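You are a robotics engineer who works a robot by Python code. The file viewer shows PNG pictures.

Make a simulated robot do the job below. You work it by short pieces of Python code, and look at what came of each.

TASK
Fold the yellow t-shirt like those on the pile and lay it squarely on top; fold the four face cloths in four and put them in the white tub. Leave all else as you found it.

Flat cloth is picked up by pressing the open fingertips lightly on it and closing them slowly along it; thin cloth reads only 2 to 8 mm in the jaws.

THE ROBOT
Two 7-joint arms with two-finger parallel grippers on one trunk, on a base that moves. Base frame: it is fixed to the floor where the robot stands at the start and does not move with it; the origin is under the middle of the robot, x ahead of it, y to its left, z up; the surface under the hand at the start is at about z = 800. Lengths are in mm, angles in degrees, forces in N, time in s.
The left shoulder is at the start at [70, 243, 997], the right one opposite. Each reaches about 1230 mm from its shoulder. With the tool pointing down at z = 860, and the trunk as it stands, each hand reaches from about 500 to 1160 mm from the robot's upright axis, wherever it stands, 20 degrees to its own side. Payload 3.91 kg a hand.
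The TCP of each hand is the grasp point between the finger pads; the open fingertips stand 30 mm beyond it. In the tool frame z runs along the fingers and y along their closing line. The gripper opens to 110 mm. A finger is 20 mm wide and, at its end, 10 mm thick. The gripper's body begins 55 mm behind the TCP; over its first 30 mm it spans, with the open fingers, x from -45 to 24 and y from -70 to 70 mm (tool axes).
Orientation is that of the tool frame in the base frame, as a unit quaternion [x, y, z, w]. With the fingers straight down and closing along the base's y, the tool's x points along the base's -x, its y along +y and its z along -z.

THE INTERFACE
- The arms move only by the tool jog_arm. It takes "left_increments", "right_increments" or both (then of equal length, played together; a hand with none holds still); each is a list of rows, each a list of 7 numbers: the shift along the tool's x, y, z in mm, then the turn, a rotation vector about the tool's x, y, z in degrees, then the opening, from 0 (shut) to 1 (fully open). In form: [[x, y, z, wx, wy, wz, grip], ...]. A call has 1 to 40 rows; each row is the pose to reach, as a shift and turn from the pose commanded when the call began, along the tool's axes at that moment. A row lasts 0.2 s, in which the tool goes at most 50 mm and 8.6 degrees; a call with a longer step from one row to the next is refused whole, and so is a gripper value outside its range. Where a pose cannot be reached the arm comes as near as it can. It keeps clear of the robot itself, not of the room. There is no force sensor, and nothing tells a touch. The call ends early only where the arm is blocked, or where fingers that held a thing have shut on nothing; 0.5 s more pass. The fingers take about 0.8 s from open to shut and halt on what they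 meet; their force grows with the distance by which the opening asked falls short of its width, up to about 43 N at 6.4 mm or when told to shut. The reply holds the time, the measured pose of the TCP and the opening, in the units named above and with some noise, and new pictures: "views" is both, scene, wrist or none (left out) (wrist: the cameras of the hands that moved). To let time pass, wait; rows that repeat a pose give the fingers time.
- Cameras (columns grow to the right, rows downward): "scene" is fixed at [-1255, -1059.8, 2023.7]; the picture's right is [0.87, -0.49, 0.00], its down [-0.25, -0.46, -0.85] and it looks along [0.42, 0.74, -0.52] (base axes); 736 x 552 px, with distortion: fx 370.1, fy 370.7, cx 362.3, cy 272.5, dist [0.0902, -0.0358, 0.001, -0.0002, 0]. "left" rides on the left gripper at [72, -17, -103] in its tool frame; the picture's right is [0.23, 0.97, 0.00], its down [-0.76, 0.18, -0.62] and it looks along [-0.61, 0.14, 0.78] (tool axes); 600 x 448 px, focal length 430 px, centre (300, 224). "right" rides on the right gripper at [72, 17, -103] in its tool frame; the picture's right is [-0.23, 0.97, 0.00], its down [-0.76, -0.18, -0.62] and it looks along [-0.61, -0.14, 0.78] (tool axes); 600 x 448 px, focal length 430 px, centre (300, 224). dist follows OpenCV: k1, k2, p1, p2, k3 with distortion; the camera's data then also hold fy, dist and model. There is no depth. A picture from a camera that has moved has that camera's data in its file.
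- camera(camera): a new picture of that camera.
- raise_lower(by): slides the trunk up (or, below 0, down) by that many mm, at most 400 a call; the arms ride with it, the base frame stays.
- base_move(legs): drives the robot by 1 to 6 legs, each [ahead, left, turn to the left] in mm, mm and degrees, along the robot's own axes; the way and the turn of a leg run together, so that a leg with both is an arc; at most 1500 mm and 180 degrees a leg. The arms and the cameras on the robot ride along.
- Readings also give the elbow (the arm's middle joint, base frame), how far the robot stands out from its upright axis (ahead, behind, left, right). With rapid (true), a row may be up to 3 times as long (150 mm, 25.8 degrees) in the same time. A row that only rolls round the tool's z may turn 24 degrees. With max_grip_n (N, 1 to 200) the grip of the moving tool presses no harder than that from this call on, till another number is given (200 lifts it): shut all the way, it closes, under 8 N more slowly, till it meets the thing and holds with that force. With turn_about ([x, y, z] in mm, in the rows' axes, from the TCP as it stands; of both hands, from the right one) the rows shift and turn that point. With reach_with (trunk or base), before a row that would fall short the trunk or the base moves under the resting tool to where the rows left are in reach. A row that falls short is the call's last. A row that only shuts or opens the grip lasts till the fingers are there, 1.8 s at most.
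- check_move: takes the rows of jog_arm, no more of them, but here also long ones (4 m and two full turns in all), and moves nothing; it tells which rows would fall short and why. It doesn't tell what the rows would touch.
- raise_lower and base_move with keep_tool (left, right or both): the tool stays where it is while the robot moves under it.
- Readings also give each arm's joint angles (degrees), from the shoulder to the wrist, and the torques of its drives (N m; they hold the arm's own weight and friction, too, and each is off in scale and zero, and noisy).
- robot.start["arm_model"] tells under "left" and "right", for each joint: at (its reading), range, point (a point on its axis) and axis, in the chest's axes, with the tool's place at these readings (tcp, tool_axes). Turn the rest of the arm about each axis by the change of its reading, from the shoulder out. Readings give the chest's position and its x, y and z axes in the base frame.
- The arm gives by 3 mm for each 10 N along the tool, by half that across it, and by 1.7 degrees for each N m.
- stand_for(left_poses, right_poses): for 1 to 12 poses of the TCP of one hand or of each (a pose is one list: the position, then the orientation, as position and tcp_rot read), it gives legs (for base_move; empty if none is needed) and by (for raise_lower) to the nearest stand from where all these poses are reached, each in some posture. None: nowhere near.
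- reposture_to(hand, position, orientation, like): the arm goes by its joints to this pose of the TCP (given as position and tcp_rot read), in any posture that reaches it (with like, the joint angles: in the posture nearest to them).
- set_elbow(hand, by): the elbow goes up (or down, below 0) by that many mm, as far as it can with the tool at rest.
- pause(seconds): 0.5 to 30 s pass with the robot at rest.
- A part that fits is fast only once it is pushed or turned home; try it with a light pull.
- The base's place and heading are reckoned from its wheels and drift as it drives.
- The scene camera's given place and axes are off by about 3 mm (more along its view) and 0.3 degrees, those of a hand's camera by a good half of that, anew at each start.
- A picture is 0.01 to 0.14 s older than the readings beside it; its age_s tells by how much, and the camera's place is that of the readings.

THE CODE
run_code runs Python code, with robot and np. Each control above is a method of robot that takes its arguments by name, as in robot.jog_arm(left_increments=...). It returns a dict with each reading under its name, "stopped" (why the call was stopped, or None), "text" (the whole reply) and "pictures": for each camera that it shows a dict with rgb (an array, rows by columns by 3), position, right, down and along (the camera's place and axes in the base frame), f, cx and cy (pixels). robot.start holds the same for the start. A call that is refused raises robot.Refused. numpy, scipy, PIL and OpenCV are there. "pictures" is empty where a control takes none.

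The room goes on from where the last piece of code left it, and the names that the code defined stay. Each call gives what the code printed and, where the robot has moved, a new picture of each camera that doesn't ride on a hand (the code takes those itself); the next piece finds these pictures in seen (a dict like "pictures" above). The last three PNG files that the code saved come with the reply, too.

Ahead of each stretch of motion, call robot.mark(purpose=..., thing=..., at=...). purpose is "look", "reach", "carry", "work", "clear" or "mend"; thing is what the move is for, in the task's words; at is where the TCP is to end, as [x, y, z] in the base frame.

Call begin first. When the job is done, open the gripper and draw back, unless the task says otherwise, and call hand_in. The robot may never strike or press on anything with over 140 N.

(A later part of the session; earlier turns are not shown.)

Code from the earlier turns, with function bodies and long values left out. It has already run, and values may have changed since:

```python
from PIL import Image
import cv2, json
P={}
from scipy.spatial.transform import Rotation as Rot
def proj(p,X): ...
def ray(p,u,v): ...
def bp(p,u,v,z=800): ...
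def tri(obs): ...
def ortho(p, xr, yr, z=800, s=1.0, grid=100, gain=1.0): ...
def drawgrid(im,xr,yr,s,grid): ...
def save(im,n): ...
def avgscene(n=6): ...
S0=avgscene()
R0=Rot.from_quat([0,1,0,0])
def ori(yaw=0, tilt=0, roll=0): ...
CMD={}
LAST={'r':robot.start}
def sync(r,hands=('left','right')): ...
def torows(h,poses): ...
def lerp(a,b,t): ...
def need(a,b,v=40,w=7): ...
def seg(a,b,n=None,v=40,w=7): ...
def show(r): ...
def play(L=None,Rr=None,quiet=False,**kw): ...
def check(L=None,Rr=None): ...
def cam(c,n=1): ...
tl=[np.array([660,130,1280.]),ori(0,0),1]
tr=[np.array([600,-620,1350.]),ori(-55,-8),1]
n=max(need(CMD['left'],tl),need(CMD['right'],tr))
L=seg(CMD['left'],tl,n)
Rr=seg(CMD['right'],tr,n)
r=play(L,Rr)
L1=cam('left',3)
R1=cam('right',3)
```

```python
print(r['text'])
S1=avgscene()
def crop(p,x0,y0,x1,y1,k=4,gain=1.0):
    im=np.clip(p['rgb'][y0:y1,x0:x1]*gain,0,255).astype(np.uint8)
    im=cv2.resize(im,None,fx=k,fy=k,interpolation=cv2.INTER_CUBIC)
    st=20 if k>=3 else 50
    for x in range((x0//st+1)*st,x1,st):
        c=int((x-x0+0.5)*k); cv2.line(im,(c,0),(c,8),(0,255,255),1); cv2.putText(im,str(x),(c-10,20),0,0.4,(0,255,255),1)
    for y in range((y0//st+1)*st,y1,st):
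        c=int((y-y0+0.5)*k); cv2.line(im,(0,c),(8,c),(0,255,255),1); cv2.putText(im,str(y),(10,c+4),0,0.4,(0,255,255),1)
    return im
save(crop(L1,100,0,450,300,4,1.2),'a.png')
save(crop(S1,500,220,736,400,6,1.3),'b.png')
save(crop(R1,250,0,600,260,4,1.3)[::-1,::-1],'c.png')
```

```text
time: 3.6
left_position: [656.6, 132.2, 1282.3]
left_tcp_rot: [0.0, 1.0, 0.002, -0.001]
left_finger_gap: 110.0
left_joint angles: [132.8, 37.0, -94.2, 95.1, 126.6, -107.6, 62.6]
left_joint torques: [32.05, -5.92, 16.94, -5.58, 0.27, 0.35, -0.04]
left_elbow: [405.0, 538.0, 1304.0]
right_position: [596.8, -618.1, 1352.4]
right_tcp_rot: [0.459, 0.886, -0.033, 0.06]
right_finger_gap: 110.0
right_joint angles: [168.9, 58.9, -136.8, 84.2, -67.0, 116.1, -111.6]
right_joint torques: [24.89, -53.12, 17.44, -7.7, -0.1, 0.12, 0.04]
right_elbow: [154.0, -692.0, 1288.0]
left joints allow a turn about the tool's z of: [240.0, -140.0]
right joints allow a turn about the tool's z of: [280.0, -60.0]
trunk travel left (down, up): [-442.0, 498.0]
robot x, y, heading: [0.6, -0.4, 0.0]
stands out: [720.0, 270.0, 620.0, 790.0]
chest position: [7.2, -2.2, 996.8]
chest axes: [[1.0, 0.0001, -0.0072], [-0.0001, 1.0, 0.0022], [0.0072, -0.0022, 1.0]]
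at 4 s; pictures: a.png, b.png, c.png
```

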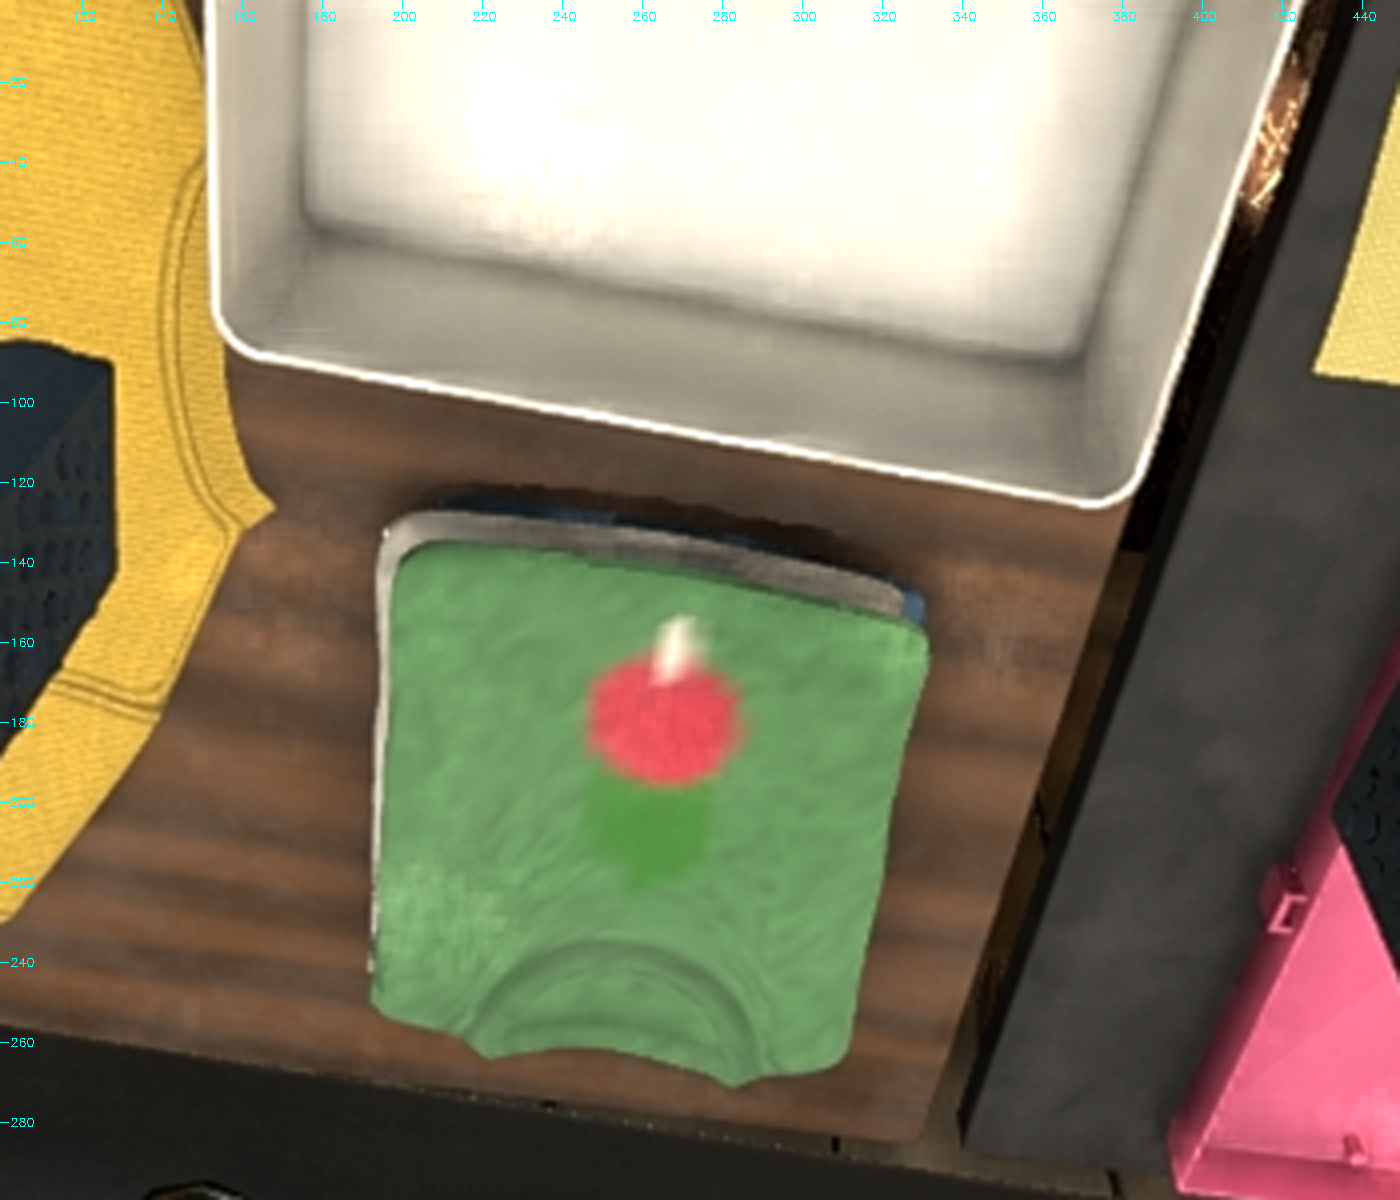

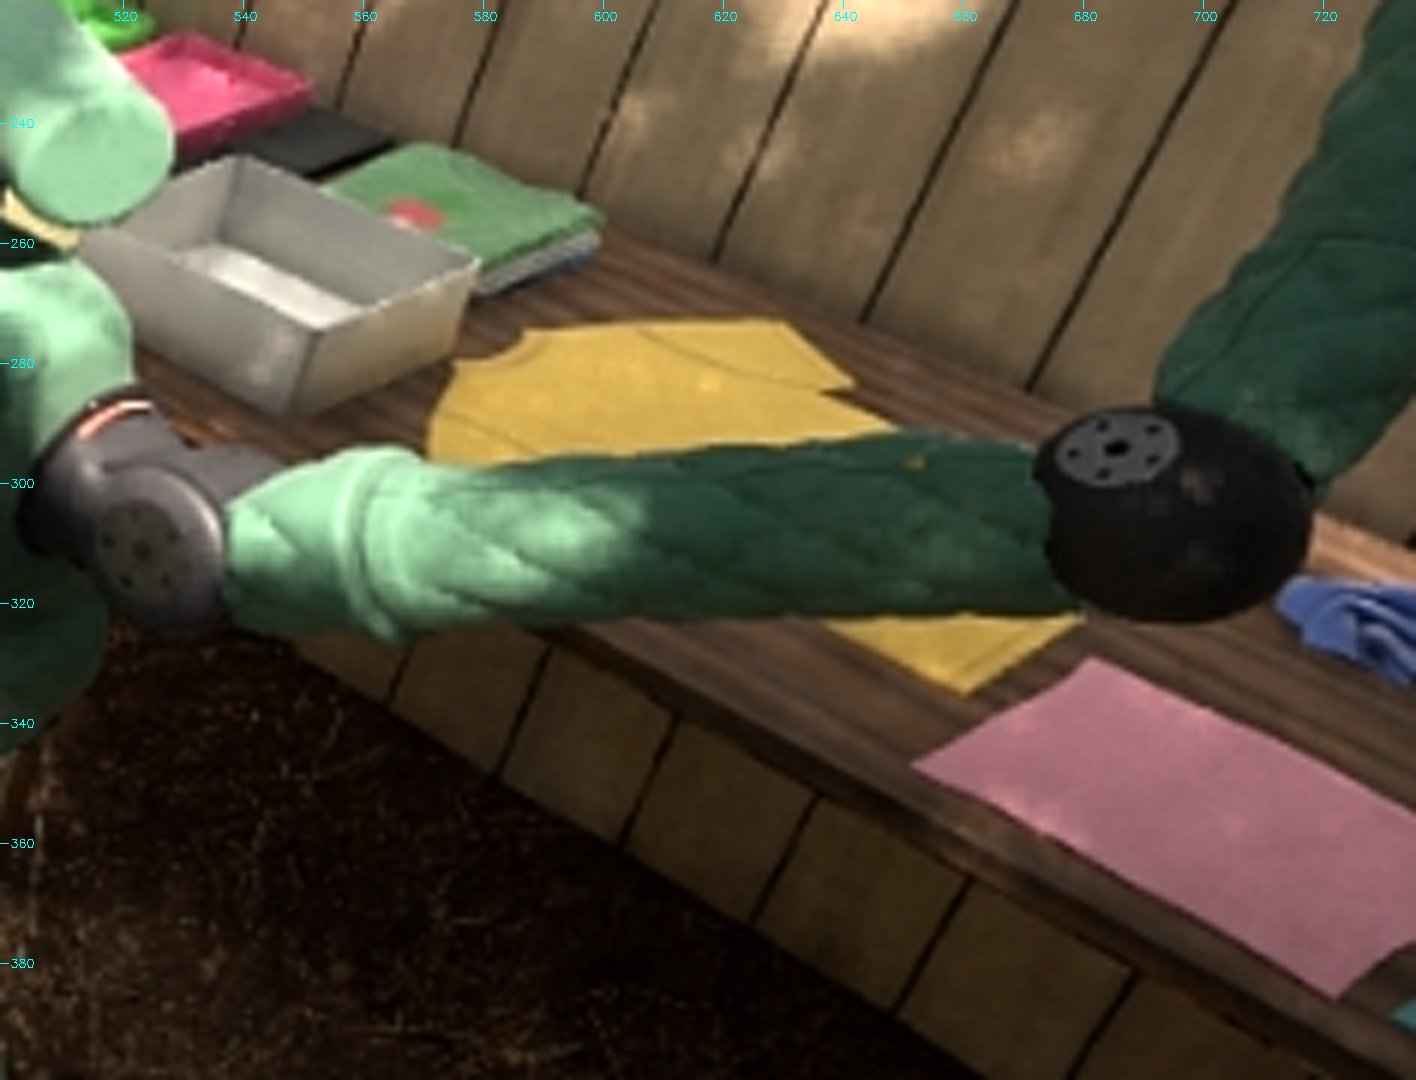

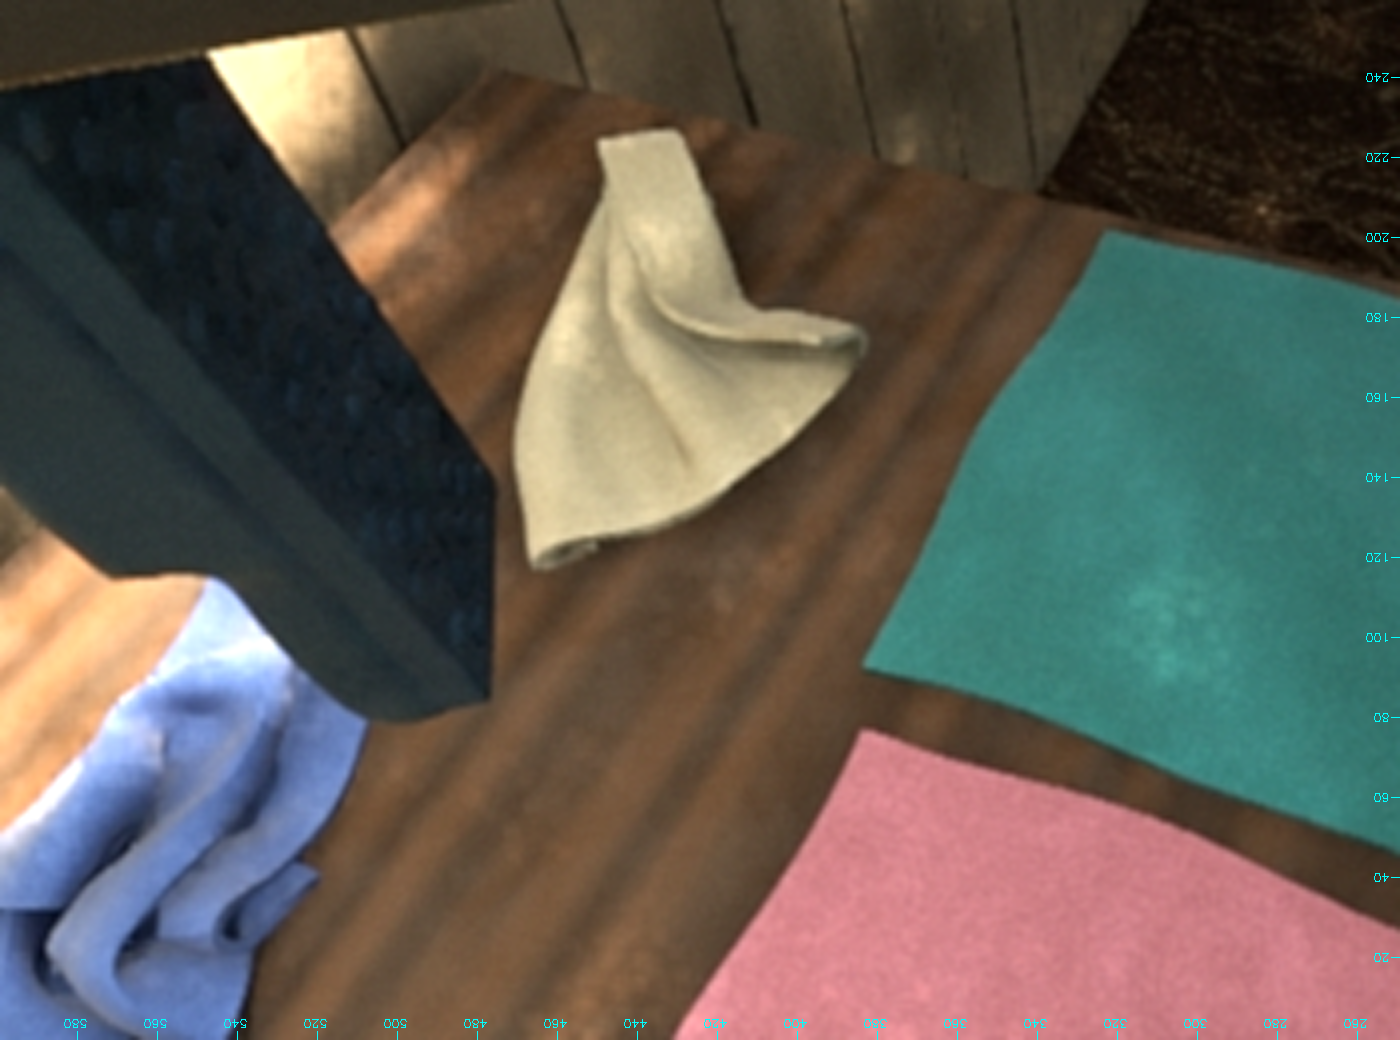

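```python
def c2p(x0,y0,k,u,v): return (x0+u/k-0.5,y0+v/k-0.5)
def redc(p,box):
    x0,y0,x1,y1=box; im=p['rgb'][y0:y1,x0:x1].astype(int); m=(im[...,0]>im[...,1]+30); ys,xs=np.nonzero(m); return xs.mean()+x0,ys.mean()+y0
a=redc(L1,(240,155,292,205)); b=redc(S1,(560,250,578,260)); print(a,b)
print('print',tri([(L1,*a),(S1,*b)]))
print('print tip',tri([(L1,*c2p(100,0,4,680,645)),(P['left'],480,110)]))
print('neck',tri([(L1,*c2p(100,0,4,277,512)),(S1,*c2p(500,220,6,523,329)),(P['left'],201,25)]))
print('hem near',tri([(P['right'],251,153),(S1,*c2p(500,220,6,966,696))]))
print('pink1',tri([(P['right'],271,270),(S1,*c2p(500,220,6,1091,656))]))
print('pink2',tri([(P['right'],158,-1),(S1,*c2p(500,220,6,912,765))]))
print('tub far right',tri([(L1,*c2p(100,0,4,228,343)),(S1,*c2p(500,220,6,480,261))]))
print('tub far left',tri([(L1,*c2p(100,0,4,1122,499)),(S1,*c2p(500,220,6,240,155))]))
print('tub near',bp(S1,*c2p(500,220,6,322,326),912),bp(S1,*c2p(500,220,6,290,420),800),bp(S1,*c2p(500,220,6,78,236),912))
for n,(u,v) in dict(farsl_top=(787,320),farsl_low=(857,386),armpit=(820,392),neckf=(523,329),neckn=(454,362)).items(): print(n,bp(S1,*c2p(500,220,6,u,v),802).round())
save(ortho(L1,(800,1200),(-50,350),z=845,s=2.5,gain=1.3,grid=50),'a.png')
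im=np.minimum(ortho(S0,(500,1200),(-600,50),z=802,s=1.8,gain=1.3,grid=0),255)
im2=ortho(S1,(500,1200),(-600,50),z=802,s=1.8,gain=1.3,grid=0)
ye=lambda im:(im[...,0].astype(int)-im[...,2])
im=np.where((ye(im2)>ye(im)+20)[...,None],im2,im)
save(drawgrid(im,(500,1200),(-600,50),1.8,50),'b.png')
```

```text
(np.float64(265.3991935483871), np.float64(179.46774193548387)) (np.float64(568.6923076923077), np.float64(255.42307692307693))
print (array([923.27933487, 142.90810661, 858.5788187 ]), [array([ 0.2, -0.1]), array([0., 0.])])
print tip (array([892.81436714, 143.19833795, 858.15898353]), [array([0.1, 0.6]), array([-0.3, -1.7])])
neck (array([900.64587746,  -7.16640786, 805.37515897]), [array([ 0.6, -0.1]), array([-0.1,  0. ]), array([-2.5,  0.5])])
hem near (array([ 685.8291041 , -515.17752967,  799.880444  ]), [array([-2.4,  3.1]), array([-0.9,  0.1])])
pink1 (array([ 825.31165859, -535.60673679,  799.36559609]), [array([-1.1,  2.5]), array([-0.7,  0.2])])
pink2 (array([ 557.0808177 , -541.07406118,  804.81002502]), [array([-4.2,  5. ]), array([-1.2, -0.1])])
tub far right (array([793.72977483,  -1.20111404, 912.05069304]), [array([-0.1,  0.1]), array([-0.1,  0. ])])
tub far left (array([780.53665844, 258.52863609, 914.99445066]), [array([ 0.5, -0.2]), array([0.1, 0. ])])
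tub near [559.65061977  -8.73156155 912.        ] [567.06286383  -2.47103692 800.        ] [500.82066321 221.07418098 912.        ]
farsl_top [1148. -119.  802.]
farsl_low [1081. -221.  802.]
armpit [1041. -211.  802.]
neckf [907.  -5. 802.]
neckn [791. -12. 802.]
at 4 s; pictures: a.png, b.png
```

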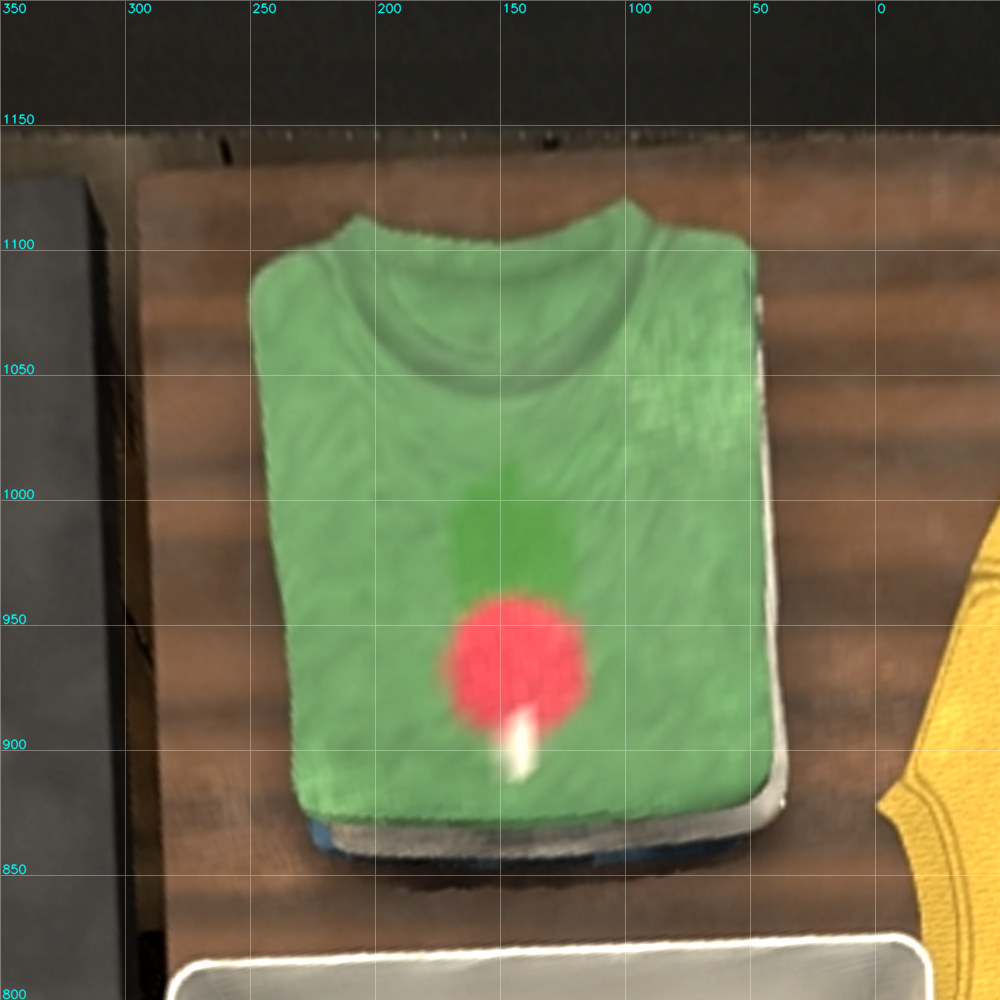

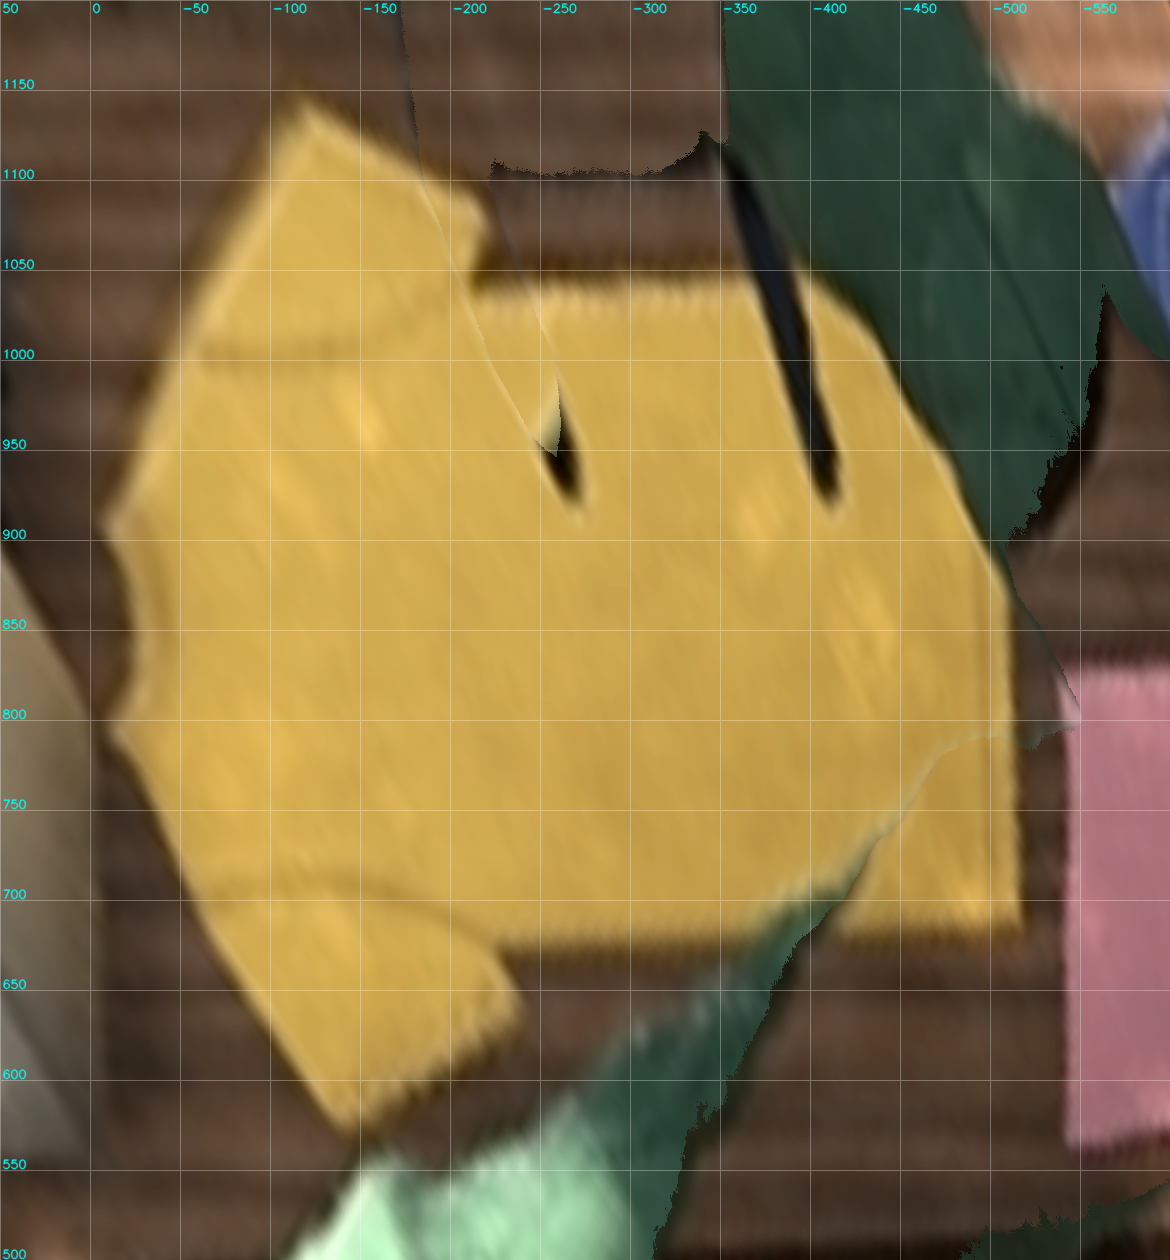

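```python
from scipy.optimize import least_squares
AM=robot.start['arm_model']
def fk(h,q):
    m=AM[h]; Rm=np.eye(3); t=np.zeros(3); pts=[]
    for i in range(7):
        a=np.array(m['axis'][i]); a=a/np.linalg.norm(a); p=np.array(m['point'][i])
        pts.append(Rm@p+t)
        Ri=Rot.from_rotvec(a*np.radians(q[i]-m['at'][i])).as_matrix()
        t=Rm@(p-Ri@p)+t; Rm=Rm@Ri
    return Rm@np.array(m['tcp'])+t, Rm@np.array(m['tool_axes']).T, np.array(pts)
def ik(h,p,R,seed,chest):
    rg=np.array(AM[h]['range']); lo,hi=rg[:,0]+2,rg[:,1]-2; mid=(lo+hi)/2; half=(hi-lo)/2
    Rt=R.as_matrix(); pt=np.array(p)-chest
    def f(q):
        a,b,_=fk(h,q)
        return np.r_[a-pt,Rot.from_matrix(b@Rt.T).as_rotvec(degrees=True)*5,((q-mid)/half)**3*1.0,(q-seed)*0.005]
    s=least_squares(f,np.clip(seed,lo+1,hi-1),bounds=(lo,hi))
    return s.x,np.linalg.norm(s.fun[:6]),fk(h,s.x)[2][3]+chest
print(fk('right',r['right_joint angles'])[0]+r['chest position'],r['right_position'])
sl=np.array([101,24,-90,78,98,-96,54.]); sr=np.array([110,40,-100,90,100,-90,40.])
for ch in ([100,-300,1000],[100,-300,1200]):
    print(ch)
    for h,p,R in [('left',[607,-152,830],ori(-90)),('left',[900,-140,850],ori(-90,0,30)),('left',[900,-140,850],ori(-90,0,-30)),('left',[1110,-130,830],ori(-90)),('left',[945,-490,830],ori(-180)),('left',[930,-140,830],ori(-180)),('left',[1090,225,890],ori(-90)),
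                  ('right',[705,-500,830],ori(90)),('right',[1030,-485,830],ori(90)),('right',[780,-495,830],ori(0)),('right',[765,-150,830],ori(0)),('right',[1095,65,890],ori(90))]:
        q,e,el=ik(h,p,R,sl if h=='left' else sr,np.array(ch)); print(h,p,q.round(),round(e,1),el.round())
```

```text
[ 581.97419348 -613.34364054 1365.46542672] [596.8, -618.1, 1352.4]
[100, -300, 1000]
left [607, -152, 830] [100.  51. -99. 136.  94. -85.  -5.] 0.0 [ 527.  340. 1062.]
left [900, -140, 850] [ 94.  45. -94. 111.  65. -76. -20.] 0.0 [ 569.  301. 1031.]
left [900, -140, 850] [ 100.   32. -105.   81.  122. -103.  -41.] 0.0 [ 633.  201. 1074.]
left [1110, -130, 830] [ 93.  22. -95.  56.  94. -89. -56.] 0.0 [ 675.  117. 1026.]
left [945, -490, 830] [  94.    4.  -95.   70.   96.  -87. -115.] 0.0 [ 701.  -53. 1041.]
left [930, -140, 830] [  96.   37.  -97.   92.   95.  -87. -125.] 0.0 [ 611.  245. 1046.]
left [1090, 225, 890] [ 96.  41. -95.  50.  94. -93. -81.] 0.0 [ 592.  270. 1049.]
right [705, -500, 830] [ 100.   54. -100.  125.   94.  -85.  -20.] 0.0 [ 503. -956. 1058.]
right [1030, -485, 830] [ 95.  32. -98.  75.  96. -87. -48.] 0.0 [ 637. -794. 1046.]
right [780, -495, 830] [  99.   50. -100.  115.   95.  -85.   65.] 0.0 [ 534. -929. 1061.]
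right [765, -150, 830] [ 100.   14. -100.  101.   99.  -81.   85.] 0.0 [ 686. -639. 1091.]
right [1095, 65, 890] [ 94. -21. -90.  23.  93. -86. -45.] 68.9 [ 651. -311. 1043.]
[100, -300, 1200]
left [607, -152, 830] [  77.   50. -101.  132.   70.  -81.   -5.] 0.0 [ 529.  334. 1113.]
left [900, -140, 850] [ 76.  44. -93. 107.  48. -70. -17.] 0.0 [ 566.  291. 1100.]
left [900, -140, 850] [  84.   31. -102.   77.  110.  -96.  -44.] 0.0 [ 642.  189. 1147.]
left [1110, -130, 830] [ 79.  20. -90.  51.  85. -81. -58.] 0.0 [ 672.   97. 1104.]
left [945, -490, 830] [  80.    3.  -96.   66.   84.  -80. -116.] 0.0 [ 695.  -65. 1108.]
left [930, -140, 830] [  81.   36.  -97.   89.   83.  -78. -126.] 0.0 [ 614.  233. 1128.]
left [1090, 225, 890] [ 81.  40. -88.  49.  88. -83. -81.] 0.0 [ 595.  265. 1140.]
right [705, -500, 830] [ 79.  53. -99. 121.  75. -78. -19.] 0.0 [ 510. -948. 1130.]
right [1030, -485, 830] [ 80.  30. -95.  71.  85. -79. -48.] 0.0 [ 639. -781. 1122.]
right [780, -495, 830] [ 79.  48. -97. 112.  78. -78.  65.] 0.0 [ 540. -920. 1128.]
right [765, -150, 830] [  82.   14. -101.   98.   81.  -79.   85.] 0.0 [ 689. -633. 1125.]
right [1095, 65, 890] [ 82. -21. -90.  23.  84. -77. -46.] 72.3 [ 648. -311. 1136.]
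at 4 s; pictures: none, as the robot has not moved
```

```python
robot.mark(purpose='reach',thing='yellow t-shirt',at=[607,-152,830])
r=robot.base_move(legs=[[100,-300,0]]); print(r['text'])
r=robot.raise_lower(by=200,keep_tool='both'); print(r['text'])
sync(r); LAST['r']=r
L2=cam('left',3);R2=cam('right',3)
save(np.hstack([L2['rgb'][::-1,::-1],R2['rgb'][::-1,::-1]]),'a.png')
save(ortho(L2,(700,1300),(-600,250),z=802,s=1.6,gain=1.2,grid=50),'b.png')
S2=avgscene()
save(ortho(S2,(500,1250),(-850,350),z=802,s=1.2,gain=1.3),'c.png')
```

```text
time: 6.5
left_position: [754.3, -167.9, 1282.2]
left_tcp_rot: [0.001, 1.0, 0.002, -0.001]
left_finger_gap: 110.0
left_joint angles: [132.8, 37.0, -94.2, 95.1, 126.6, -107.6, 62.6]
left_joint torques: [31.69, -6.61, 20.19, -2.84, 0.11, 0.13, -0.18]
left_elbow: [503.0, 239.0, 1304.0]
right_position: [692.8, -917.6, 1353.0]
right_tcp_rot: [0.46, 0.885, -0.033, 0.06]
right_finger_gap: 110.0
right_joint angles: [168.9, 58.8, -136.7, 84.2, -66.9, 116.2, -111.5]
right_joint torques: [24.53, -52.7, 16.2, -7.97, -0.14, 0.22, 0.06]
right_elbow: [251.0, -991.0, 1288.0]
trunk travel left (down, up): [-443.0, 497.0]
robot x, y, heading: [94.8, -300.1, 0.2]
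stands out: [720.0, 270.0, 620.0, 790.0]
chest position: [104.6, -301.4, 996.8]
chest axes: [[1.0, -0.0018, -0.0073], [0.0018, 1.0, 0.0025], [0.0073, -0.0025, 1.0]]
time: 10.0
left_position: [753.8, -168.1, 1281.3]
left_tcp_rot: [0.001, 1.0, 0.002, -0.001]
left_finger_gap: 110.0
left_joint angles: [123.8, 42.5, -99.7, 111.2, 117.5, -93.8, 67.4]
left_joint torques: [32.7, -7.27, 20.16, -2.44, 0.34, 0.31, 0.26]
left_elbow: [523.0, 282.0, 1426.0]
right_position: [693.0, -917.4, 1351.9]
right_tcp_rot: [0.46, 0.885, -0.033, 0.06]
right_finger_gap: 110.0
right_joint angles: [169.3, 73.0, -143.5, 103.2, -75.1, 107.6, -103.6]
right_joint torques: [24.09, -58.58, 19.68, -7.19, -0.04, 0.28, 0.11]
right_elbow: [229.0, -1052.0, 1366.0]
trunk travel left (down, up): [-643.0, 297.0]
robot x, y, heading: [94.8, -300.0, 0.2]
stands out: [710.0, 270.0, 660.0, 840.0]
chest position: [106.0, -301.7, 1194.5]
chest axes: [[1.0, -0.0016, -0.0073], [0.0016, 1.0, 0.0024], [0.0073, -0.0024, 1.0]]
at 10 s; pictures: scene, a.png, b.png, c.png
```

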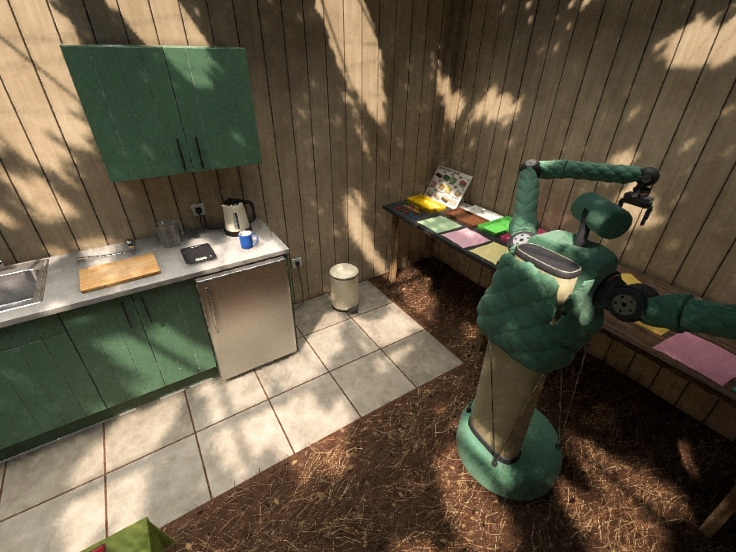

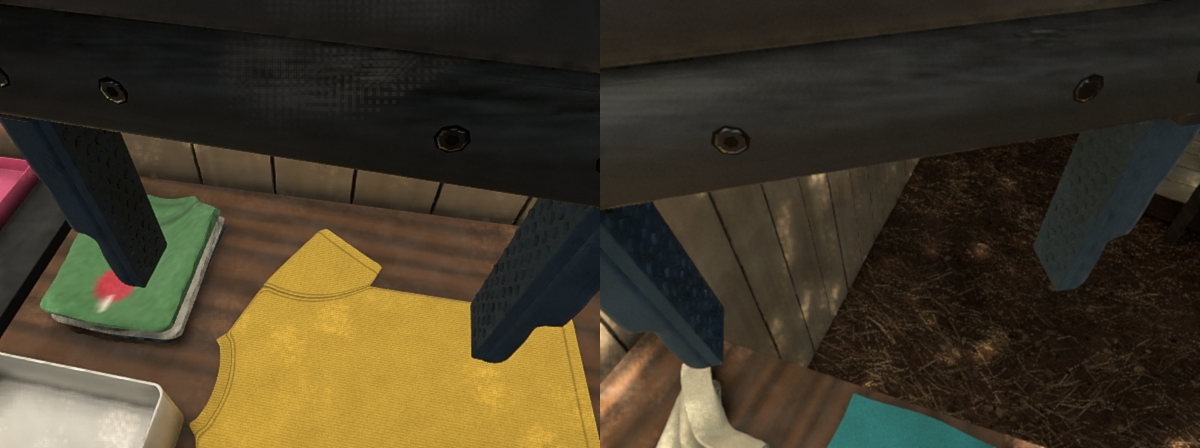

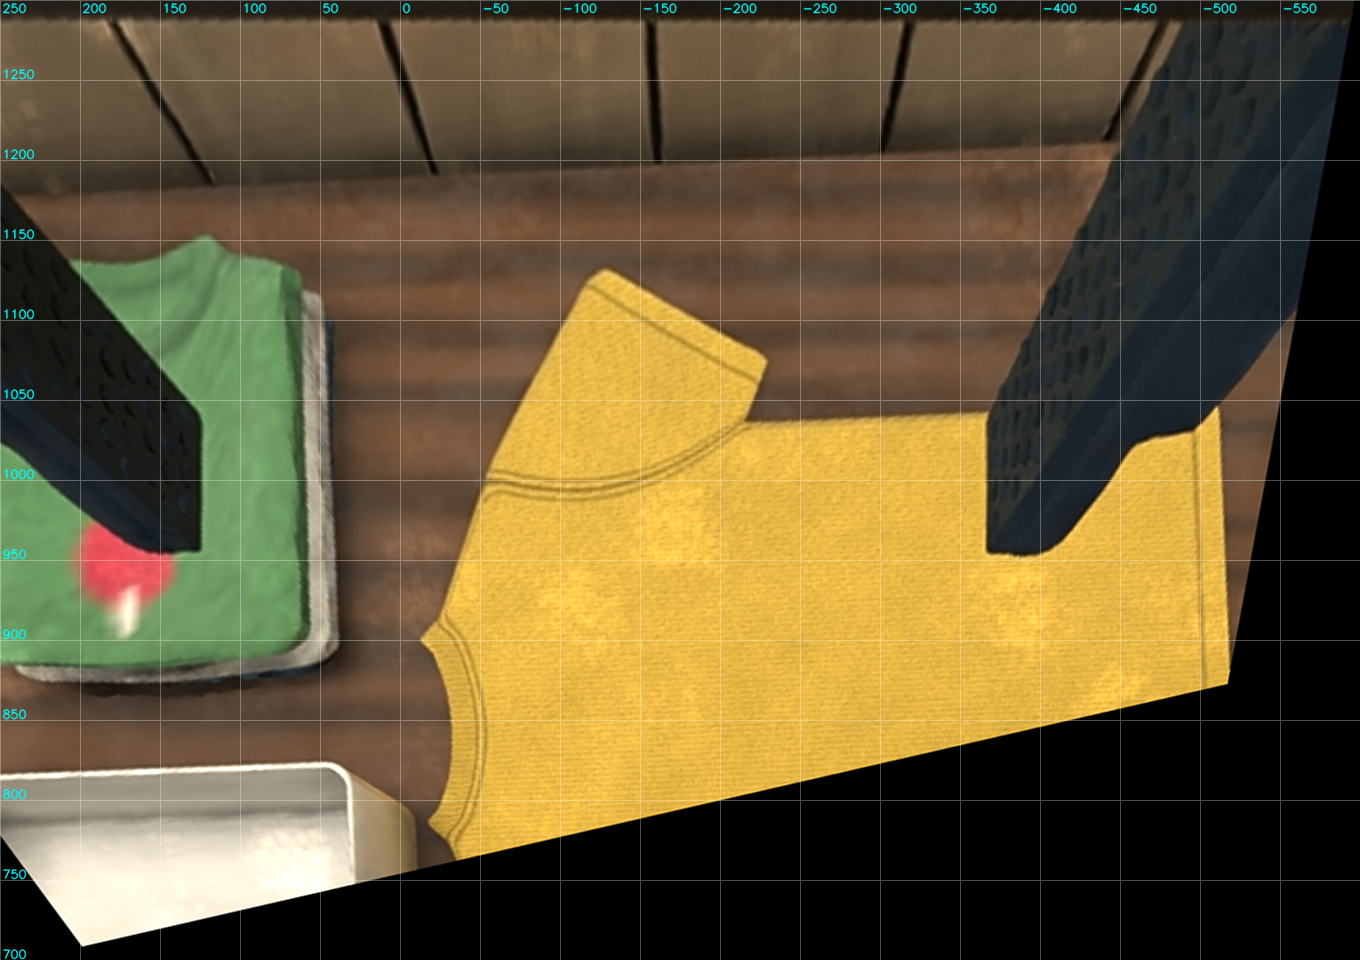

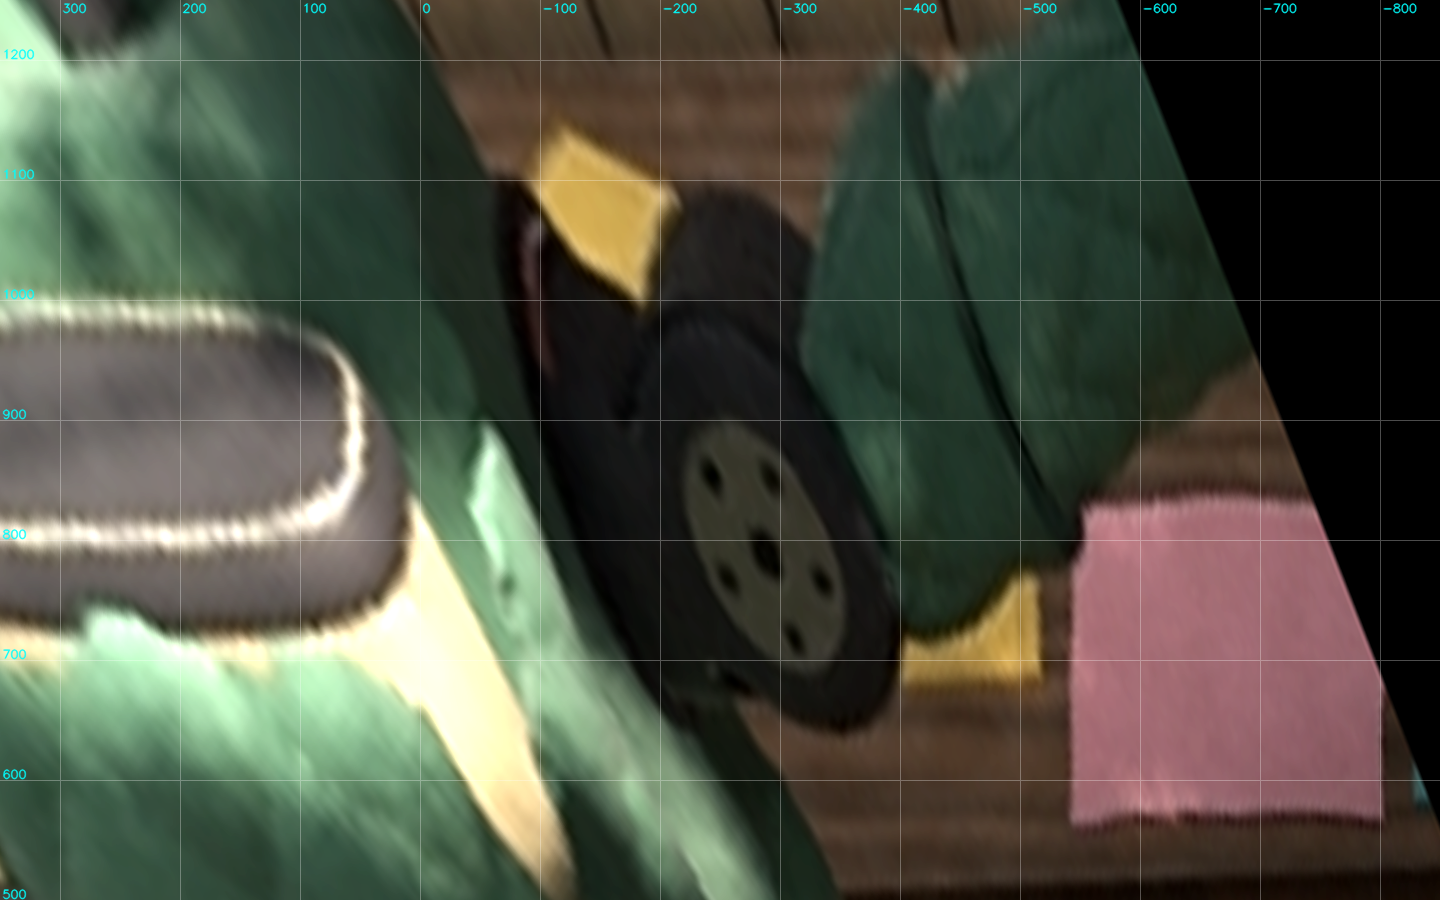

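```python
robot.mark(purpose='reach',thing='yellow t-shirt, near sleeve and hem corner',at=[703,-510,830])
r=robot.reposture_to(hand='right',position=[703,-512,950],orientation=list(ori(92.3).as_quat()),like=[90,52,-100,122,85,-80,-20])
sync(r,['right']); show(r)
tl=[np.array([598,-160,950.]),ori(-87.7),0.4]; tr=[CMD['right'][0].copy(),ori(92.3),0.4]
n=need(CMD['left'],tl,w=8)
L=seg(CMD['left'],tl,n); Rr=seg(CMD['right'],tr,n)
c=check(L,Rr)
if c['every row is in reach'] is not None: pass
print(c)
```

```text
t 16.7 stopped None
left [754.1, -167.3, 1282.1] err [0.3 0.8 0.8] ang 0.0 gap 110.0 q [123.7, 42.5, -99.4, 111.4, 117.4, -93.8, 67.8] elb [524.0, 281.0, 1427.0]
right [703.2, -511.5, 950.1] err [0. 0. 0.] ang 0.0 gap 110.0 q [91.0, 55.9, -97.6, 127.2, 85.9, -84.2, -20.9] elb [500.0, -969.0, 1198.0]
every row is in reach
{'stopped': None, 'text': 'every row is in reach', 'every row is in reach': '', 'pictures': {}}
at 17 s; pictures: scene
```

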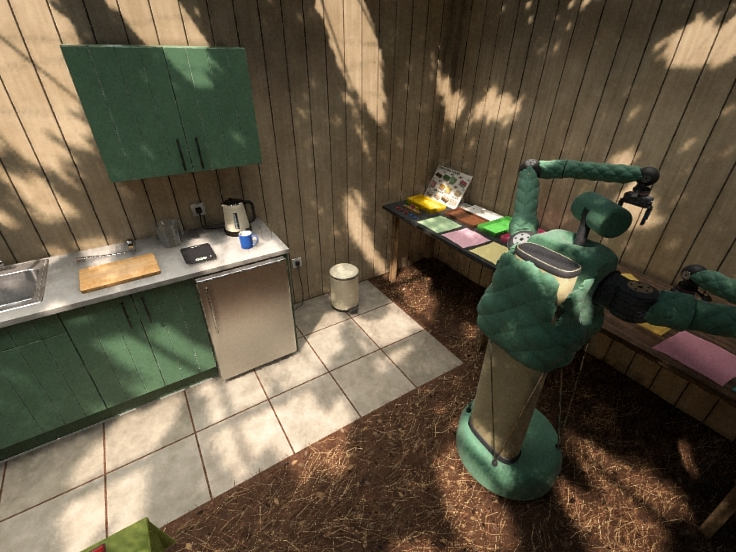

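```python
R3a=cam('right',3)
r=play(L,Rr)
L3=cam('left',3);R3=cam('right',3)
save(np.hstack([L3['rgb'][::-1,::-1],R3['rgb'][::-1,::-1]]),'a.png')
save(np.hstack([ortho(L3,(500,800),(-350,-80),z=802,s=2.5,gain=1.2,grid=50),ortho(R3,(570,870),(-580,-310),z=802,s=2.5,gain=1.2,grid=50)]),'b.png')
print(r['text'])
```

```text
t 20.0 stopped None
left [601.0, -161.4, 949.4] err [ 3.  -1.4 -0.6] ang 0.1 gap 44.1 q [99.8, 48.7, -108.3, 138.5, 85.7, -78.0, 1.6] elb [548.0, 326.0, 1251.0]
right [703.2, -511.6, 950.3] err [ 0.  -0.1  0.2] ang 0.3 gap 44.5 q [91.0, 56.0, -97.5, 127.2, 86.1, -84.2, -21.1] elb [499.0, -970.0, 1198.0]
time: 20.0
left_position: [601.0, -161.4, 949.4]
left_tcp_rot: [0.693, 0.721, 0.0, -0.001]
left_finger_gap: 44.1
left_joint angles: [99.8, 48.7, -108.3, 138.5, 85.7, -78.0, 1.6]
left_joint torques: [29.21, -2.13, 18.79, 1.69, 0.32, 0.1, -0.04]
left_elbow: [548.0, 326.0, 1251.0]
right_position: [703.2, -511.6, 950.3]
right_tcp_rot: [0.721, -0.693, -0.002, 0.001]
right_finger_gap: 44.5
right_joint angles: [91.0, 56.0, -97.5, 127.2, 86.1, -84.2, -21.1]
right_joint torques: [40.78, -0.21, 19.24, 2.02, -0.01, 0.18, 0.02]
right_elbow: [499.0, -970.0, 1198.0]
left joints allow a turn about the tool's z of: [170.0, -170.0]
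right joints allow a turn about the tool's z of: [190.0, -150.0]
trunk travel left (down, up): [-643.0, 297.0]
robot x, y, heading: [94.8, -300.0, 0.2]
stands out: [660.0, 270.0, 710.0, 750.0]
chest position: [107.5, -299.5, 1196.2]
chest axes: [[1.0, -0.0016, -0.0085], [0.0016, 1.0, 0.0006], [0.0085, -0.0006, 1.0]]
at 20 s; pictures: scene, a.png, b.png
```

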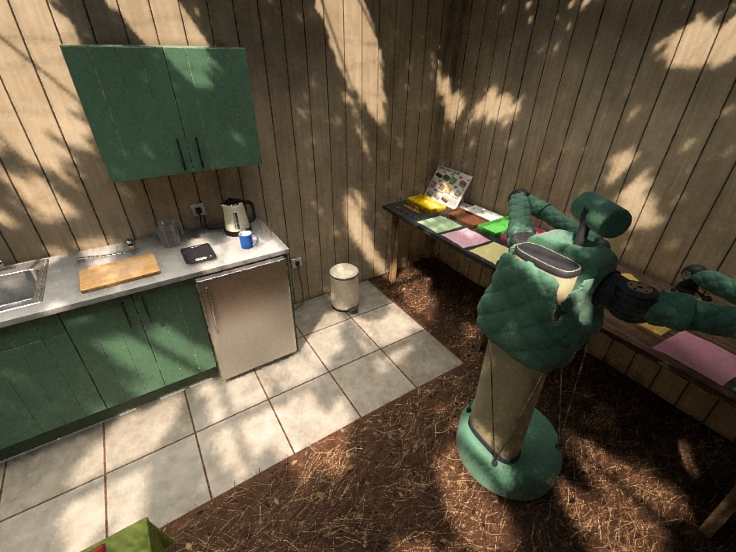

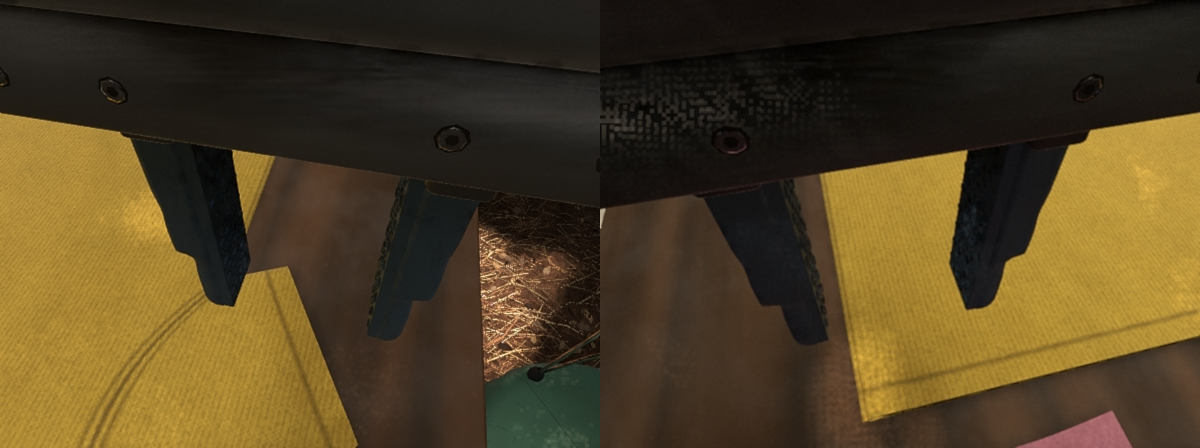

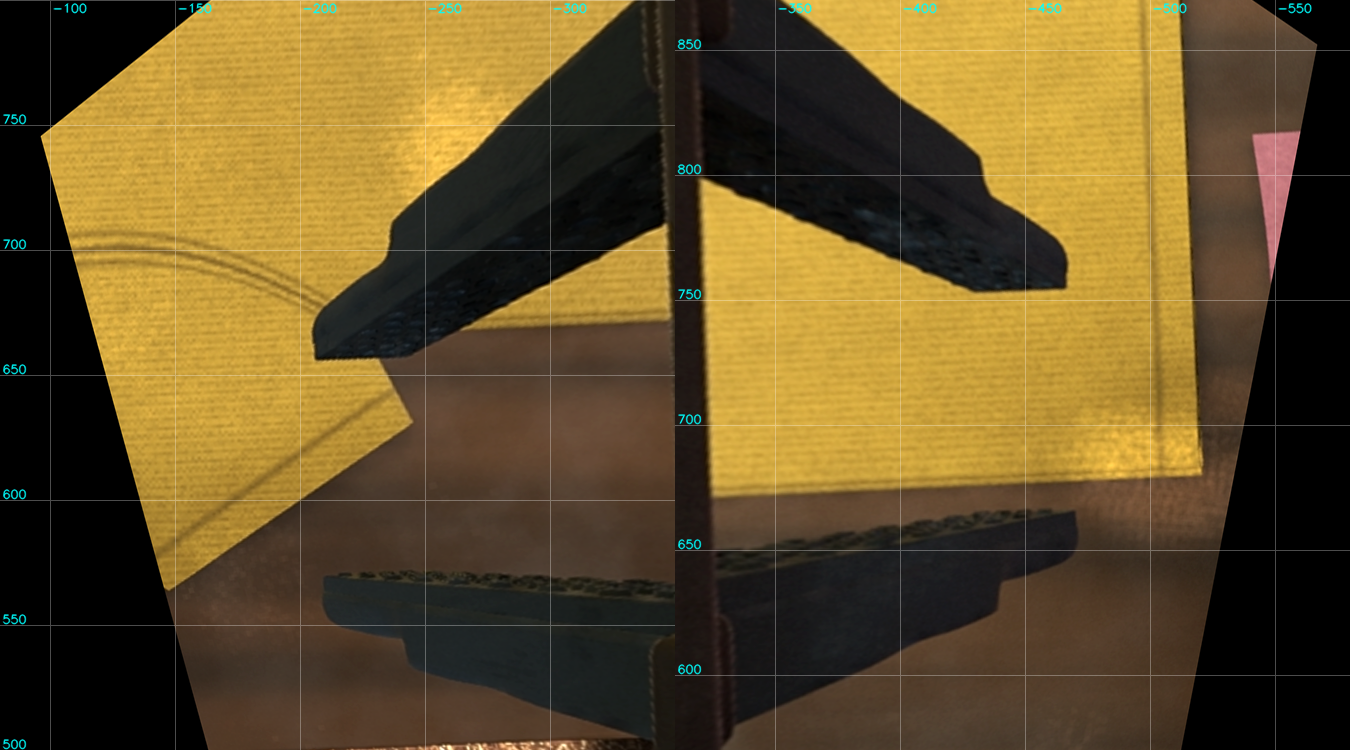

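```python
def meas(h): return np.array(LAST['r'][h+'_position'],float)
def off(h): return meas(h)-CMD[h][0]
OFF={'left':off('left'),'right':off('right')}
def T(h,p,R,g): return [np.array(p,float)-OFF[h],R,g]
def ease(a,b,n):
    return [lerp(a,b,np.sin((i+1)/n*np.pi/2)) for i in range(n)]
gl=[609,-151]; gr=[713,-507]
L=ease(CMD['left'],T('left',gl+[835],ori(-87.7),0.4),5); Rr=ease(CMD['right'],T('right',gr+[835],ori(92.3),0.4),5)
r=play(L,Rr); print(r['left_joint torques'],r['right_joint torques'])
r=play([T('left',gl+[830],ori(-87.7),0.4)],[T('right',gr+[830],ori(92.3),0.4)]); print(r['left_joint torques'],r['right_joint torques'])
L4=cam('left',2);R4=cam('right',2)
save(np.hstack([L4['rgb'][::-1,::-1],R4['rgb'][::-1,::-1]]),'a.png')
print('tri',tri([(R3,337,26),(R3a,337,26)]) if 0 else '')
```

```text
t 21.5 stopped None
left [609.4, -150.9, 835.0] err [ 3.4 -1.3 -0.6] ang 0.2 gap 44.1 q [90.5, 48.0, -114.3, 134.2, 72.6, -72.9, 1.2] elb [555.0, 322.0, 1188.0]
right [713.2, -506.5, 834.6] err [ 0.2  0.4 -0.2] ang 0.3 gap 44.5 q [82.2, 53.4, -101.3, 122.7, 76.0, -77.7, -21.2] elb [513.0, -955.0, 1144.0]
[29.7, 0.09, 16.75, 5.04, 0.13, 0.08, -0.3] [43.77, 5.14, 19.04, 6.68, -0.23, 0.25, 0.14]
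t 22.1 stopped None
left [609.3, -150.9, 832.6] err [ 3.3 -1.3  2. ] ang 0.0 gap 44.1 q [90.2, 48.0, -114.4, 134.0, 72.3, -72.7, 1.2] elb [556.0, 322.0, 1186.0]
right [712.8, -507.0, 831.9] err [-0.2 -0.1  2.1] ang 0.2 gap 44.5 q [81.9, 53.4, -101.4, 122.6, 75.6, -77.5, -21.2] elb [513.0, -955.0, 1143.0]
[27.03, -0.65, 14.43, 3.3, 0.28, -0.15, -0.19] [38.92, 3.45, 17.35, 4.42, -0.04, 0.34, 0.18]
tri
at 22 s; pictures: scene, a.png
```

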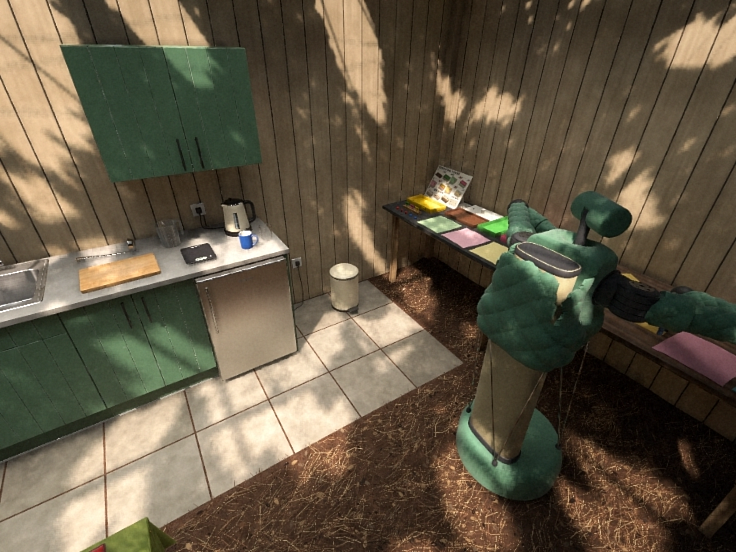

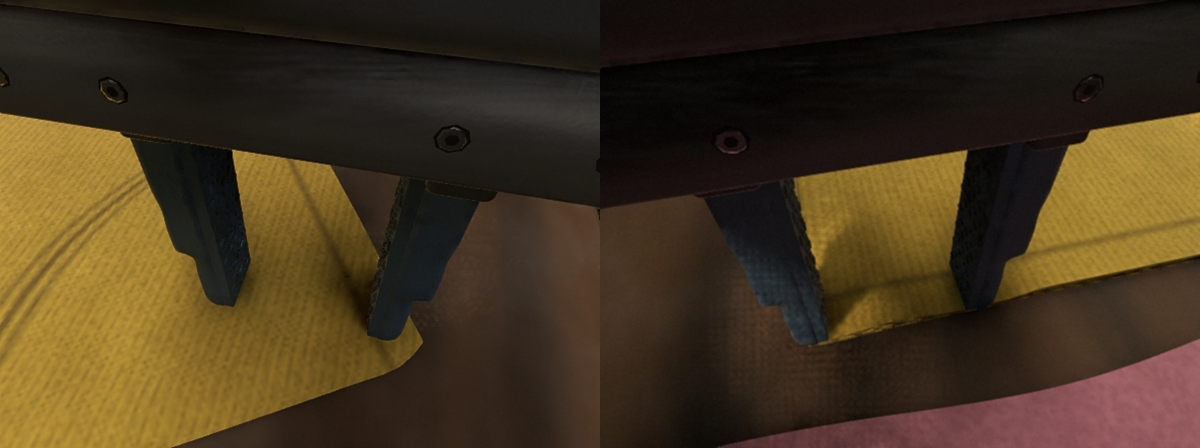

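```python
def grip(h,g,n): 
    a=CMD[h]; return seg(a,[a[0],a[1],g],n)
def look2(name='a.png',n=2):
    l=cam('left',n);r_=cam('right',n); save(np.hstack([l['rgb'][::-1,::-1],r_['rgb'][::-1,::-1]]),name); return l,r_
L=grip('left',0,7);Rr=grip('right',0,7)
r=play(L+[L[-1]],Rr+[Rr[-1]])
l,rr=look2()
```

```text
t 24.8 stopped None
left [609.4, -151.0, 832.7] err [ 3.4 -1.4  2.1] ang 0.3 gap 2.3 q [91.0, 47.7, -115.0, 134.1, 72.4, -72.4, 1.4] elb [557.0, 320.0, 1189.0]
right [713.0, -506.8, 831.9] err [0.  0.1 2.1] ang 0.3 gap 3.2 q [81.8, 53.5, -101.2, 122.6, 75.7, -77.4, -21.3] elb [512.0, -955.0, 1141.0]
at 25 s; pictures: scene, a.png
```

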